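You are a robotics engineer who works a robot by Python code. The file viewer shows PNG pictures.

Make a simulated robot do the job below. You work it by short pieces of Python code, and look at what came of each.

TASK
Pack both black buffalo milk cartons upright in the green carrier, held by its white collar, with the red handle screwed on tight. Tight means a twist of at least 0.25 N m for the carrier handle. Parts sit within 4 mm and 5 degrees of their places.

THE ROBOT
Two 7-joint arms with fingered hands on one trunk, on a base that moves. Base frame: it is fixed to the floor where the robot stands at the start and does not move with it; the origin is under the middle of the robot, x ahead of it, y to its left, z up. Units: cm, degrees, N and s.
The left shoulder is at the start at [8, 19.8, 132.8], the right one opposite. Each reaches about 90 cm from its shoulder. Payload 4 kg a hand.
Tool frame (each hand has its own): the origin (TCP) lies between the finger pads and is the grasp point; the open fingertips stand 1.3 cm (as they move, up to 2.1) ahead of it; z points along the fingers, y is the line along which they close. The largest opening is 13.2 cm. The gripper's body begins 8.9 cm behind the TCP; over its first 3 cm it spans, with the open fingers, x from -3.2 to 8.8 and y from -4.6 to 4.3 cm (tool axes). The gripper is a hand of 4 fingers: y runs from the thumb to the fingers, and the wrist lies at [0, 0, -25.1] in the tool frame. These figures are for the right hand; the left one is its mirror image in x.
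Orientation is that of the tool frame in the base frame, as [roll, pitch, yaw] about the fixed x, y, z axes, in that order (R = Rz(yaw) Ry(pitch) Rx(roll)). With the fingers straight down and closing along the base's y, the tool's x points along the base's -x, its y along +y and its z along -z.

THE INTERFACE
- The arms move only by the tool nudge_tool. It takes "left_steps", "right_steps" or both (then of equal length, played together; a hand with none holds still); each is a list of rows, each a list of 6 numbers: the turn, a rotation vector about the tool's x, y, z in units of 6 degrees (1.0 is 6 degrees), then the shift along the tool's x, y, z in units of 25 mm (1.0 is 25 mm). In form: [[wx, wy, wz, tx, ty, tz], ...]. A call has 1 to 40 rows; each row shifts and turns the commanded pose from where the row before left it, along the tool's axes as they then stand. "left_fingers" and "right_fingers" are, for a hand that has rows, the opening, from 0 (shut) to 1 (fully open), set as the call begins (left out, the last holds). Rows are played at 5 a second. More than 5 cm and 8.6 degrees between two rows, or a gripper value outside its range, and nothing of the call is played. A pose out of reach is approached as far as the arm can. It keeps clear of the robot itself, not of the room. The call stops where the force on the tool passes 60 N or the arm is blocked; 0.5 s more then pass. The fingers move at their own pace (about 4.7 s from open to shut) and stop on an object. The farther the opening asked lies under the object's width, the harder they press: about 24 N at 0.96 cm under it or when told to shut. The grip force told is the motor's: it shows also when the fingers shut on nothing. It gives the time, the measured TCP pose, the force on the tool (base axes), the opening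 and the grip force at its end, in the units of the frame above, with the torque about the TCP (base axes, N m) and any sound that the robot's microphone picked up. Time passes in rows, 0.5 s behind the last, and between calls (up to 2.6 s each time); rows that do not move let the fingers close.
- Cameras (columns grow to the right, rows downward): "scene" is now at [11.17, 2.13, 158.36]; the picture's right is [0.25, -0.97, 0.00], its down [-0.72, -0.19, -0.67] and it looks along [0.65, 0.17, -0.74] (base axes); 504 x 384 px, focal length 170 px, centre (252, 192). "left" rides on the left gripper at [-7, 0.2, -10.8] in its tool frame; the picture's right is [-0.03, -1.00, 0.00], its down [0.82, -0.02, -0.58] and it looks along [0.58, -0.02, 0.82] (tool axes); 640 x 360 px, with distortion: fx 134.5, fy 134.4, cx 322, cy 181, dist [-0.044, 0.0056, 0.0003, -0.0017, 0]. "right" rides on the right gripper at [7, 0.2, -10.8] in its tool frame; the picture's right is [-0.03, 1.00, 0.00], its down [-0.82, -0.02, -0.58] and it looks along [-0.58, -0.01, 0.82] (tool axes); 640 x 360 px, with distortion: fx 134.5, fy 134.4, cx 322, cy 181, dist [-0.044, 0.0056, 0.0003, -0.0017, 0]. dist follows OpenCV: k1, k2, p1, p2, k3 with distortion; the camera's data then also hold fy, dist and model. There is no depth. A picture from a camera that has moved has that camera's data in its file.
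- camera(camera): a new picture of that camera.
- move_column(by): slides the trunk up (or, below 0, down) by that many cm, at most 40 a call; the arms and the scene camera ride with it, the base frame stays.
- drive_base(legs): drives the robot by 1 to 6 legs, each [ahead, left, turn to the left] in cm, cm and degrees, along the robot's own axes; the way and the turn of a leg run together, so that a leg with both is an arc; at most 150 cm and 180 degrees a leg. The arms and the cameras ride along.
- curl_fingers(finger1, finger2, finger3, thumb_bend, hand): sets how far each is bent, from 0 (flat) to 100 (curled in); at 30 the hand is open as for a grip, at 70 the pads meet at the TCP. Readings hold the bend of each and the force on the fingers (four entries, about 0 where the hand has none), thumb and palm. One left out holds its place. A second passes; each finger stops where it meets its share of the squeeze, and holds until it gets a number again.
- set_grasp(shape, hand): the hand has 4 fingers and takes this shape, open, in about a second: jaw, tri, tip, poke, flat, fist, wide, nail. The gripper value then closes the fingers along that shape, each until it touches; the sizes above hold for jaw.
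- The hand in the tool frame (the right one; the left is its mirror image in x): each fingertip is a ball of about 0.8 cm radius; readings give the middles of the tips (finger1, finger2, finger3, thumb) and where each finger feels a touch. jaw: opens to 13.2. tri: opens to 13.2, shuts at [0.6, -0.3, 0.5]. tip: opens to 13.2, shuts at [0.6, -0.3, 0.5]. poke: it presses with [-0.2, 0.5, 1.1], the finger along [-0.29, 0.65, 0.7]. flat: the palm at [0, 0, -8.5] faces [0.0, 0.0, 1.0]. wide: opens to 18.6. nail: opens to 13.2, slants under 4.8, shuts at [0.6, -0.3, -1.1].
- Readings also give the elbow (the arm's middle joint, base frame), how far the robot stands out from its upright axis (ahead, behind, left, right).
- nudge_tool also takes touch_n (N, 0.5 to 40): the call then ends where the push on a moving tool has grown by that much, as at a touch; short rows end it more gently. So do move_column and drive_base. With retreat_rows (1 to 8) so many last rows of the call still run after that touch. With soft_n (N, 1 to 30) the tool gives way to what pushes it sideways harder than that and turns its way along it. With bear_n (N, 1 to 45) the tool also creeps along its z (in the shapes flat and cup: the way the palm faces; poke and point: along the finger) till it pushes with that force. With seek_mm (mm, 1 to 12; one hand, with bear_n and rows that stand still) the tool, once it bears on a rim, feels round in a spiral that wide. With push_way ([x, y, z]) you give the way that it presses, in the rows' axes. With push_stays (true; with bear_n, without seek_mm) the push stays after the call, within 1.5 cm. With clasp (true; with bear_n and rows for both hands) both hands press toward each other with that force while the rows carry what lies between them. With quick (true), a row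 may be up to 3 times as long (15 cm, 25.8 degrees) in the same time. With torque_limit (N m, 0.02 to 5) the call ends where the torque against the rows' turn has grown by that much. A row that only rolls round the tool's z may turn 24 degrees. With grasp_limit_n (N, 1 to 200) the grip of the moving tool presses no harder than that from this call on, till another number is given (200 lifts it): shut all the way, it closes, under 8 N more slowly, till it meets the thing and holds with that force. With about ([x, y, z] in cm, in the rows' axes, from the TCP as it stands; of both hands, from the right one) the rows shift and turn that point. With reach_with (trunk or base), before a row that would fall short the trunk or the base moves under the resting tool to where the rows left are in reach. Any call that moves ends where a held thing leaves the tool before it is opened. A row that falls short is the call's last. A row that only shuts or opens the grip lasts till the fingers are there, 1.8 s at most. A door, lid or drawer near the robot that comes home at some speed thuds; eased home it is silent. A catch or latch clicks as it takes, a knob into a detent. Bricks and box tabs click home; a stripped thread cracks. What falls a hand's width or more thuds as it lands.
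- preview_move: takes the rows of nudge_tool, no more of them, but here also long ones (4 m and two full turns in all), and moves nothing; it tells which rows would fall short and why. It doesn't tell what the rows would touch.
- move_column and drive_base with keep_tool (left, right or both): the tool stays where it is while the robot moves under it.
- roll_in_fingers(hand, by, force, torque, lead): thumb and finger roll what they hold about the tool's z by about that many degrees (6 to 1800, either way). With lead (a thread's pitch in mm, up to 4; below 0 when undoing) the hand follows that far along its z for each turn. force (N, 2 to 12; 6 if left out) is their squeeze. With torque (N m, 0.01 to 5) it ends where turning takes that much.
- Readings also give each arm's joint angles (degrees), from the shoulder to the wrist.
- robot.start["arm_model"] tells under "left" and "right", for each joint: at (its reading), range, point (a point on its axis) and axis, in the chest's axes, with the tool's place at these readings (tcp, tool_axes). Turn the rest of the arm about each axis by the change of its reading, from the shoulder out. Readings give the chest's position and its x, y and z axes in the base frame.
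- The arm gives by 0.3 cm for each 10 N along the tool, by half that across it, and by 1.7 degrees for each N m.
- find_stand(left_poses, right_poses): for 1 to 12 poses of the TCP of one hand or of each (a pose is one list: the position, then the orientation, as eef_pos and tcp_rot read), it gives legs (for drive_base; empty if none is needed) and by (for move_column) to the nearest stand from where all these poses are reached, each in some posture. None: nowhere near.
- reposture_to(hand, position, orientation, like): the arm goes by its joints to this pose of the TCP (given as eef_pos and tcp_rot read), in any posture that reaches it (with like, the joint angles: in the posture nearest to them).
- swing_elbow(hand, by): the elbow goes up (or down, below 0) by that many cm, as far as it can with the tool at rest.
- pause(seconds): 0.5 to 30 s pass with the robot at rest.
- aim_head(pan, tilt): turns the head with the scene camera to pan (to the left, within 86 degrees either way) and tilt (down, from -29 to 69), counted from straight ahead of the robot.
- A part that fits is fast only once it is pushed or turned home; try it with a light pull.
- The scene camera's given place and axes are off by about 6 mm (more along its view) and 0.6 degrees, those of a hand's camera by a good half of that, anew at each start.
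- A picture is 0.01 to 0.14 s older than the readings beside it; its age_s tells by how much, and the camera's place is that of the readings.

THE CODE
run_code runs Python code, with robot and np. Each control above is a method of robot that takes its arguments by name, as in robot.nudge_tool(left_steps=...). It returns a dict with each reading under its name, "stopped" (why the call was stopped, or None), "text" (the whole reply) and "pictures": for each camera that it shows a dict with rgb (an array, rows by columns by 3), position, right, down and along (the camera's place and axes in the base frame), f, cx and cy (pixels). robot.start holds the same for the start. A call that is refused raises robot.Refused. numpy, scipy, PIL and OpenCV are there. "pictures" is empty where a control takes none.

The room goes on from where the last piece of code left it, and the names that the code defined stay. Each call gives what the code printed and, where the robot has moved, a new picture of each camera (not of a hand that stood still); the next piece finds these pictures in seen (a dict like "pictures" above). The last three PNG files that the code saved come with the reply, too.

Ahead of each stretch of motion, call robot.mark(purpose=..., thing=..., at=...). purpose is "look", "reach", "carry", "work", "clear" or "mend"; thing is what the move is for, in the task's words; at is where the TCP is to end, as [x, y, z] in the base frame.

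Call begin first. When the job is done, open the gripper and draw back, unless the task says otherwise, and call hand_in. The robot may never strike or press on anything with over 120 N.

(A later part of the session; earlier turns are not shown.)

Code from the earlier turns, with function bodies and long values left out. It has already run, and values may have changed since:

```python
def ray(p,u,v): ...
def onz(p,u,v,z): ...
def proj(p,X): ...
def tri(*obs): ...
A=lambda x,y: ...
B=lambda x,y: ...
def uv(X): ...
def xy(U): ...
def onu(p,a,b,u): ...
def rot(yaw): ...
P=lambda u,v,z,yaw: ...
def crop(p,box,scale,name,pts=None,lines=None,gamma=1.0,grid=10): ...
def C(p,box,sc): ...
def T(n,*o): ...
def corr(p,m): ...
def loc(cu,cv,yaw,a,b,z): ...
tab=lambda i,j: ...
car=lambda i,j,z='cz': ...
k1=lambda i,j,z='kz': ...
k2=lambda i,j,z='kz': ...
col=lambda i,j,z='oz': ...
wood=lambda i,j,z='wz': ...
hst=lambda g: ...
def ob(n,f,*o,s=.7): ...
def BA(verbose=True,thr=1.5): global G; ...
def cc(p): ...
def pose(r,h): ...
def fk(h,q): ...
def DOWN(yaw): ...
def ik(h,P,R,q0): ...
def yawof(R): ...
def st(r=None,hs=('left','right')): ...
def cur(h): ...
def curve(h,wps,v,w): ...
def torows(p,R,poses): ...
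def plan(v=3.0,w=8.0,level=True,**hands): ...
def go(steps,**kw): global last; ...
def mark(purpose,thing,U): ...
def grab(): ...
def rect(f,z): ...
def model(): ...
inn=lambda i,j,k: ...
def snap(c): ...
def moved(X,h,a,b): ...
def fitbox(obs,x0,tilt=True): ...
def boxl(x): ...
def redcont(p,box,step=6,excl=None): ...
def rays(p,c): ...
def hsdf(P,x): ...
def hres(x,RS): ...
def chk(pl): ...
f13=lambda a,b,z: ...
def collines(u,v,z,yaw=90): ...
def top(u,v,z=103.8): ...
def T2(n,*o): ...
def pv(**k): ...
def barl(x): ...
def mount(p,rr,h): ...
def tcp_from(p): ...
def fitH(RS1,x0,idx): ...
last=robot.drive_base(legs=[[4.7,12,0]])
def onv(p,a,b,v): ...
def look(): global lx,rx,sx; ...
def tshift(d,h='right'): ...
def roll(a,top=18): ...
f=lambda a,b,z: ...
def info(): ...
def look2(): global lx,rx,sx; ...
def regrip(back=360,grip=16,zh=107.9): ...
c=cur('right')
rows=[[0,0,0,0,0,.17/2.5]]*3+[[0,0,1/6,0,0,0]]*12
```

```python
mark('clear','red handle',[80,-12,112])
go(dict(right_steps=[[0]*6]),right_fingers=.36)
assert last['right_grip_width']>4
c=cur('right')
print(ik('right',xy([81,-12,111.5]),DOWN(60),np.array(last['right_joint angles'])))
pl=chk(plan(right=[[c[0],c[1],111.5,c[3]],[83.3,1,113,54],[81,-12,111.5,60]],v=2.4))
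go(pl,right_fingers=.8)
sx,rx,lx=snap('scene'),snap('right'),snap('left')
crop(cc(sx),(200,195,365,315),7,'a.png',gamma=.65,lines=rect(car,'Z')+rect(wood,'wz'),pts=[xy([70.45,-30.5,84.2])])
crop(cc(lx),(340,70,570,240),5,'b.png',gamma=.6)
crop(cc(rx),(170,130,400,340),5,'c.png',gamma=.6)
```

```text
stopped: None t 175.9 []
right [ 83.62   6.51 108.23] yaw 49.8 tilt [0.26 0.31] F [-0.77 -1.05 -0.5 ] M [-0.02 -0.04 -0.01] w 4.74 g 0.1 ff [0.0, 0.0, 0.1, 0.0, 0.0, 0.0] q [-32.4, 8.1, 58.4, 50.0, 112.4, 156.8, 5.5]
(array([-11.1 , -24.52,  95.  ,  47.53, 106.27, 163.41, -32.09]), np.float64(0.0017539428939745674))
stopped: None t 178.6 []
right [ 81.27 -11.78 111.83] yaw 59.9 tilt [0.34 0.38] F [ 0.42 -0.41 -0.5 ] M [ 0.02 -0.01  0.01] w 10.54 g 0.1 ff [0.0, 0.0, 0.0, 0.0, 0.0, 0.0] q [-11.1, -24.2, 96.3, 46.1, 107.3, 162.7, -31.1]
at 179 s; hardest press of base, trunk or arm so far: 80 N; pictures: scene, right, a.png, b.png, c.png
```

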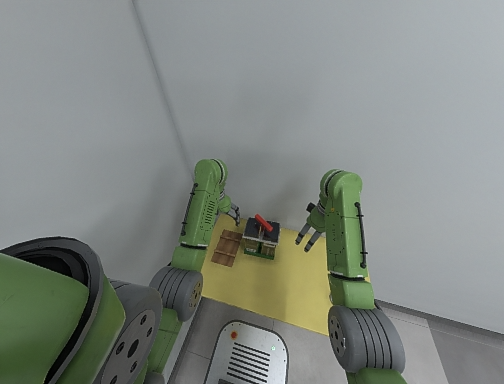

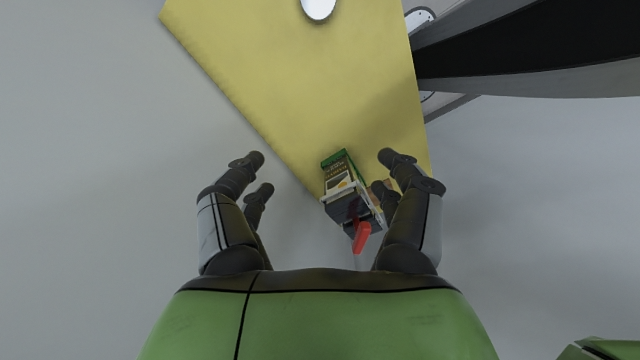

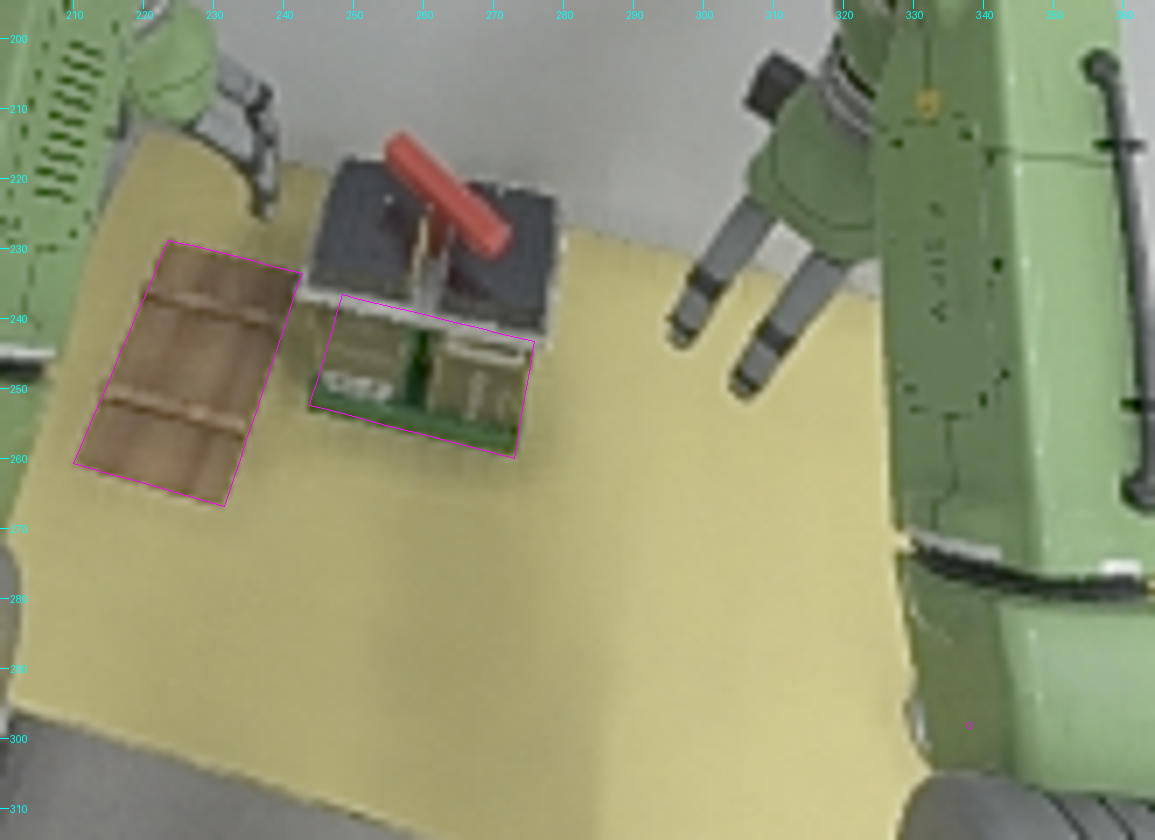

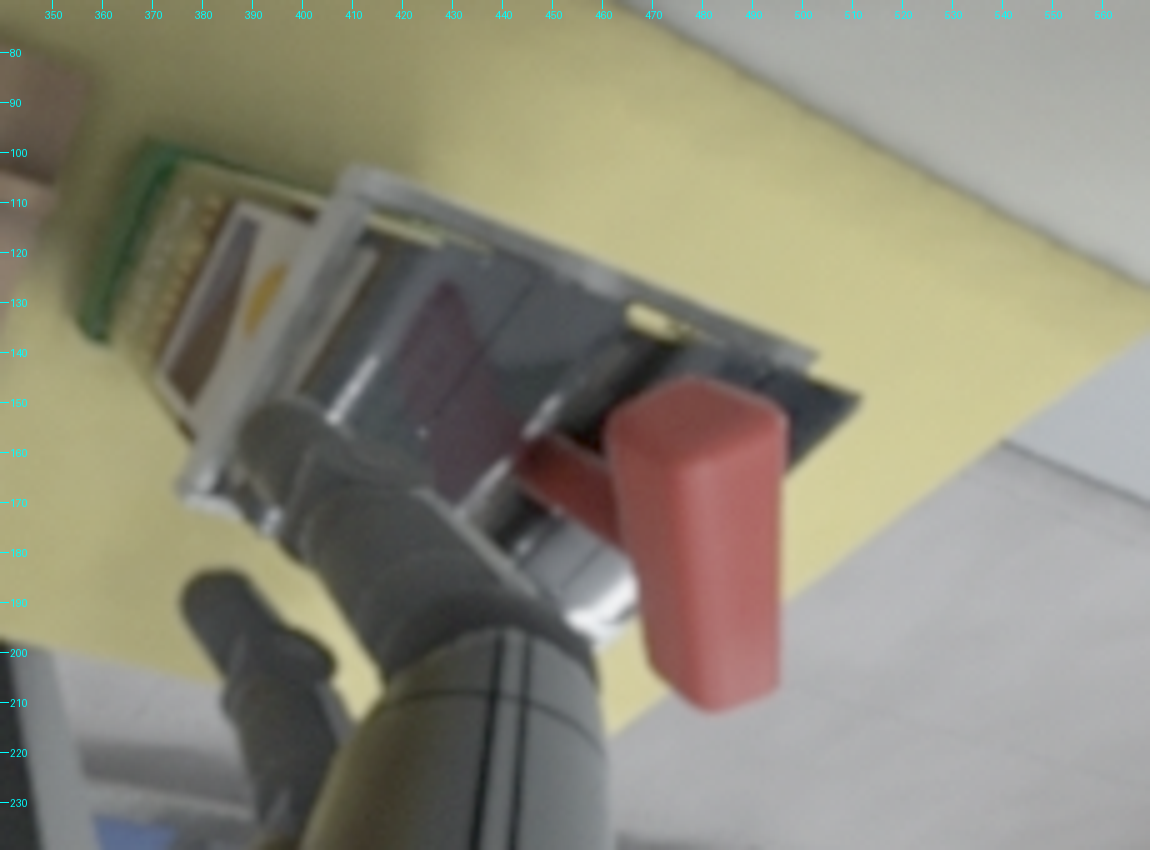

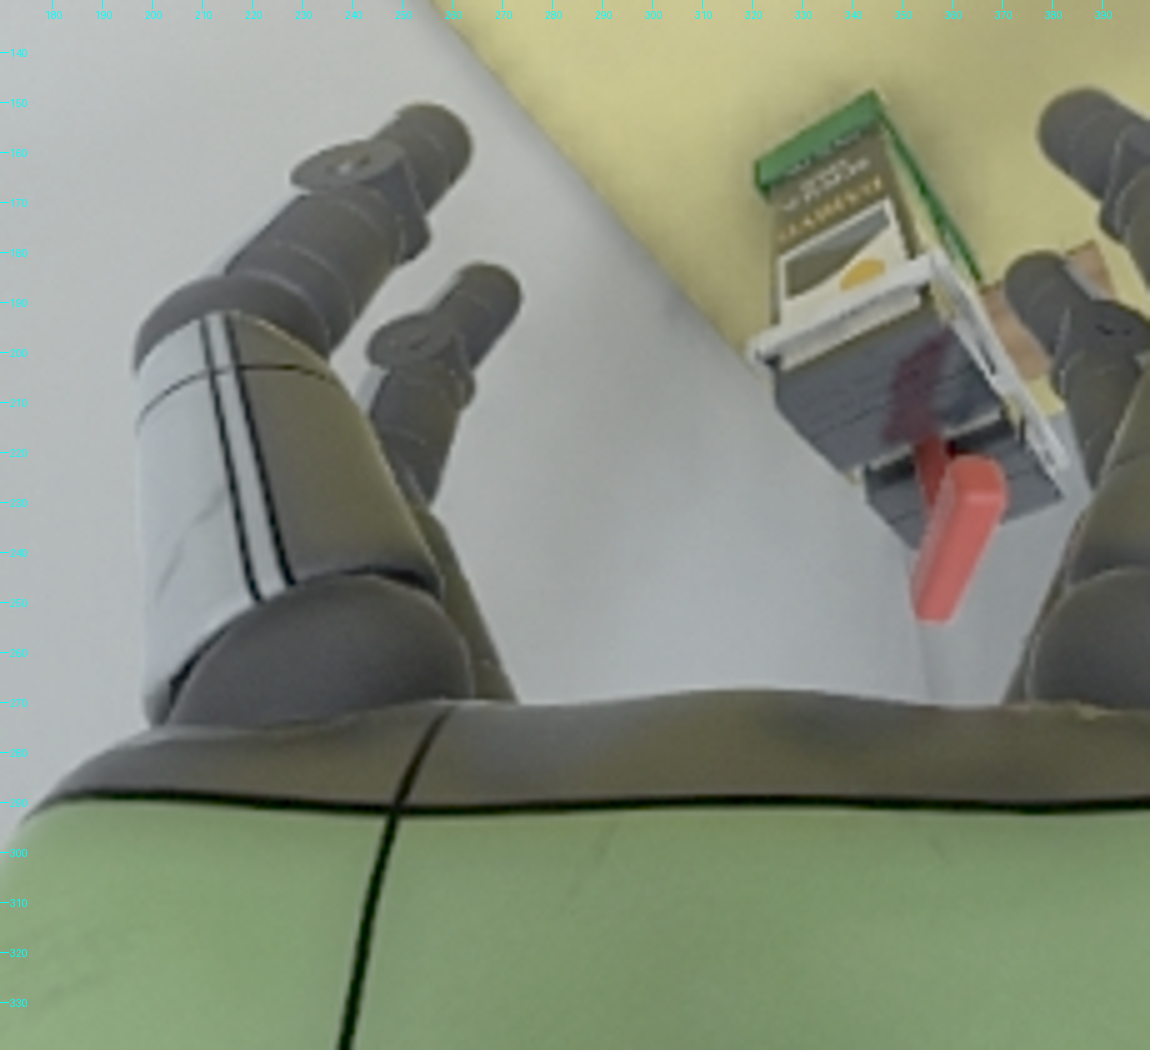

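```python
q,e=ik('left',xy([83,28,108.5]),DOWN(15),np.array(last['left_joint angles']));print(q,e)
assert q[0]<11.5 and q[1]>-26
mark('clear','green carrier',[83,28,108.5])
go(chk(plan(left=[[83,28,108.5,15]],v=1.5)))
```

```text
[  11.07  -17.09   85.97   46.02  115.26  153.47 -151.38] 0.0003211748940225919
stopped: None t 180.5 []
left [ 83.15  27.96 108.28] yaw 15.2 tilt [-0.12  0.07] F [ 0.01 -0.82 -0.7 ] M [ 0.01 -0.03  0.01] w 11.21 g 0.1 ff [0.0, 0.1, 0.0, 0.1, 0.1, 0.0] q [10.9, -17.4, 85.6, 46.5, 115.9, 152.7, -150.4]
at 181 s; hardest press of base, trunk or arm so far: 80 N; pictures: scene, left
```

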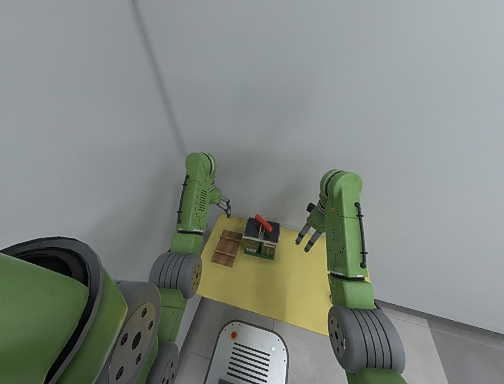

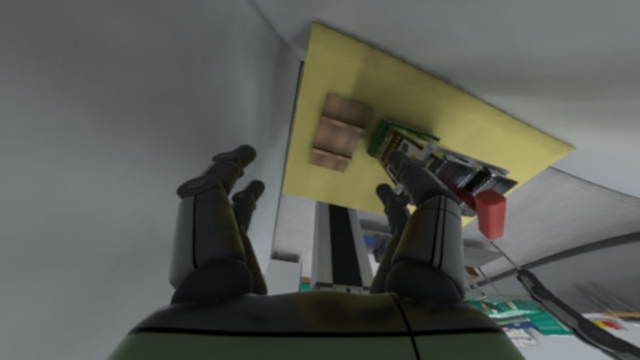

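Request:
hand_in()

```text
Handed in.
```

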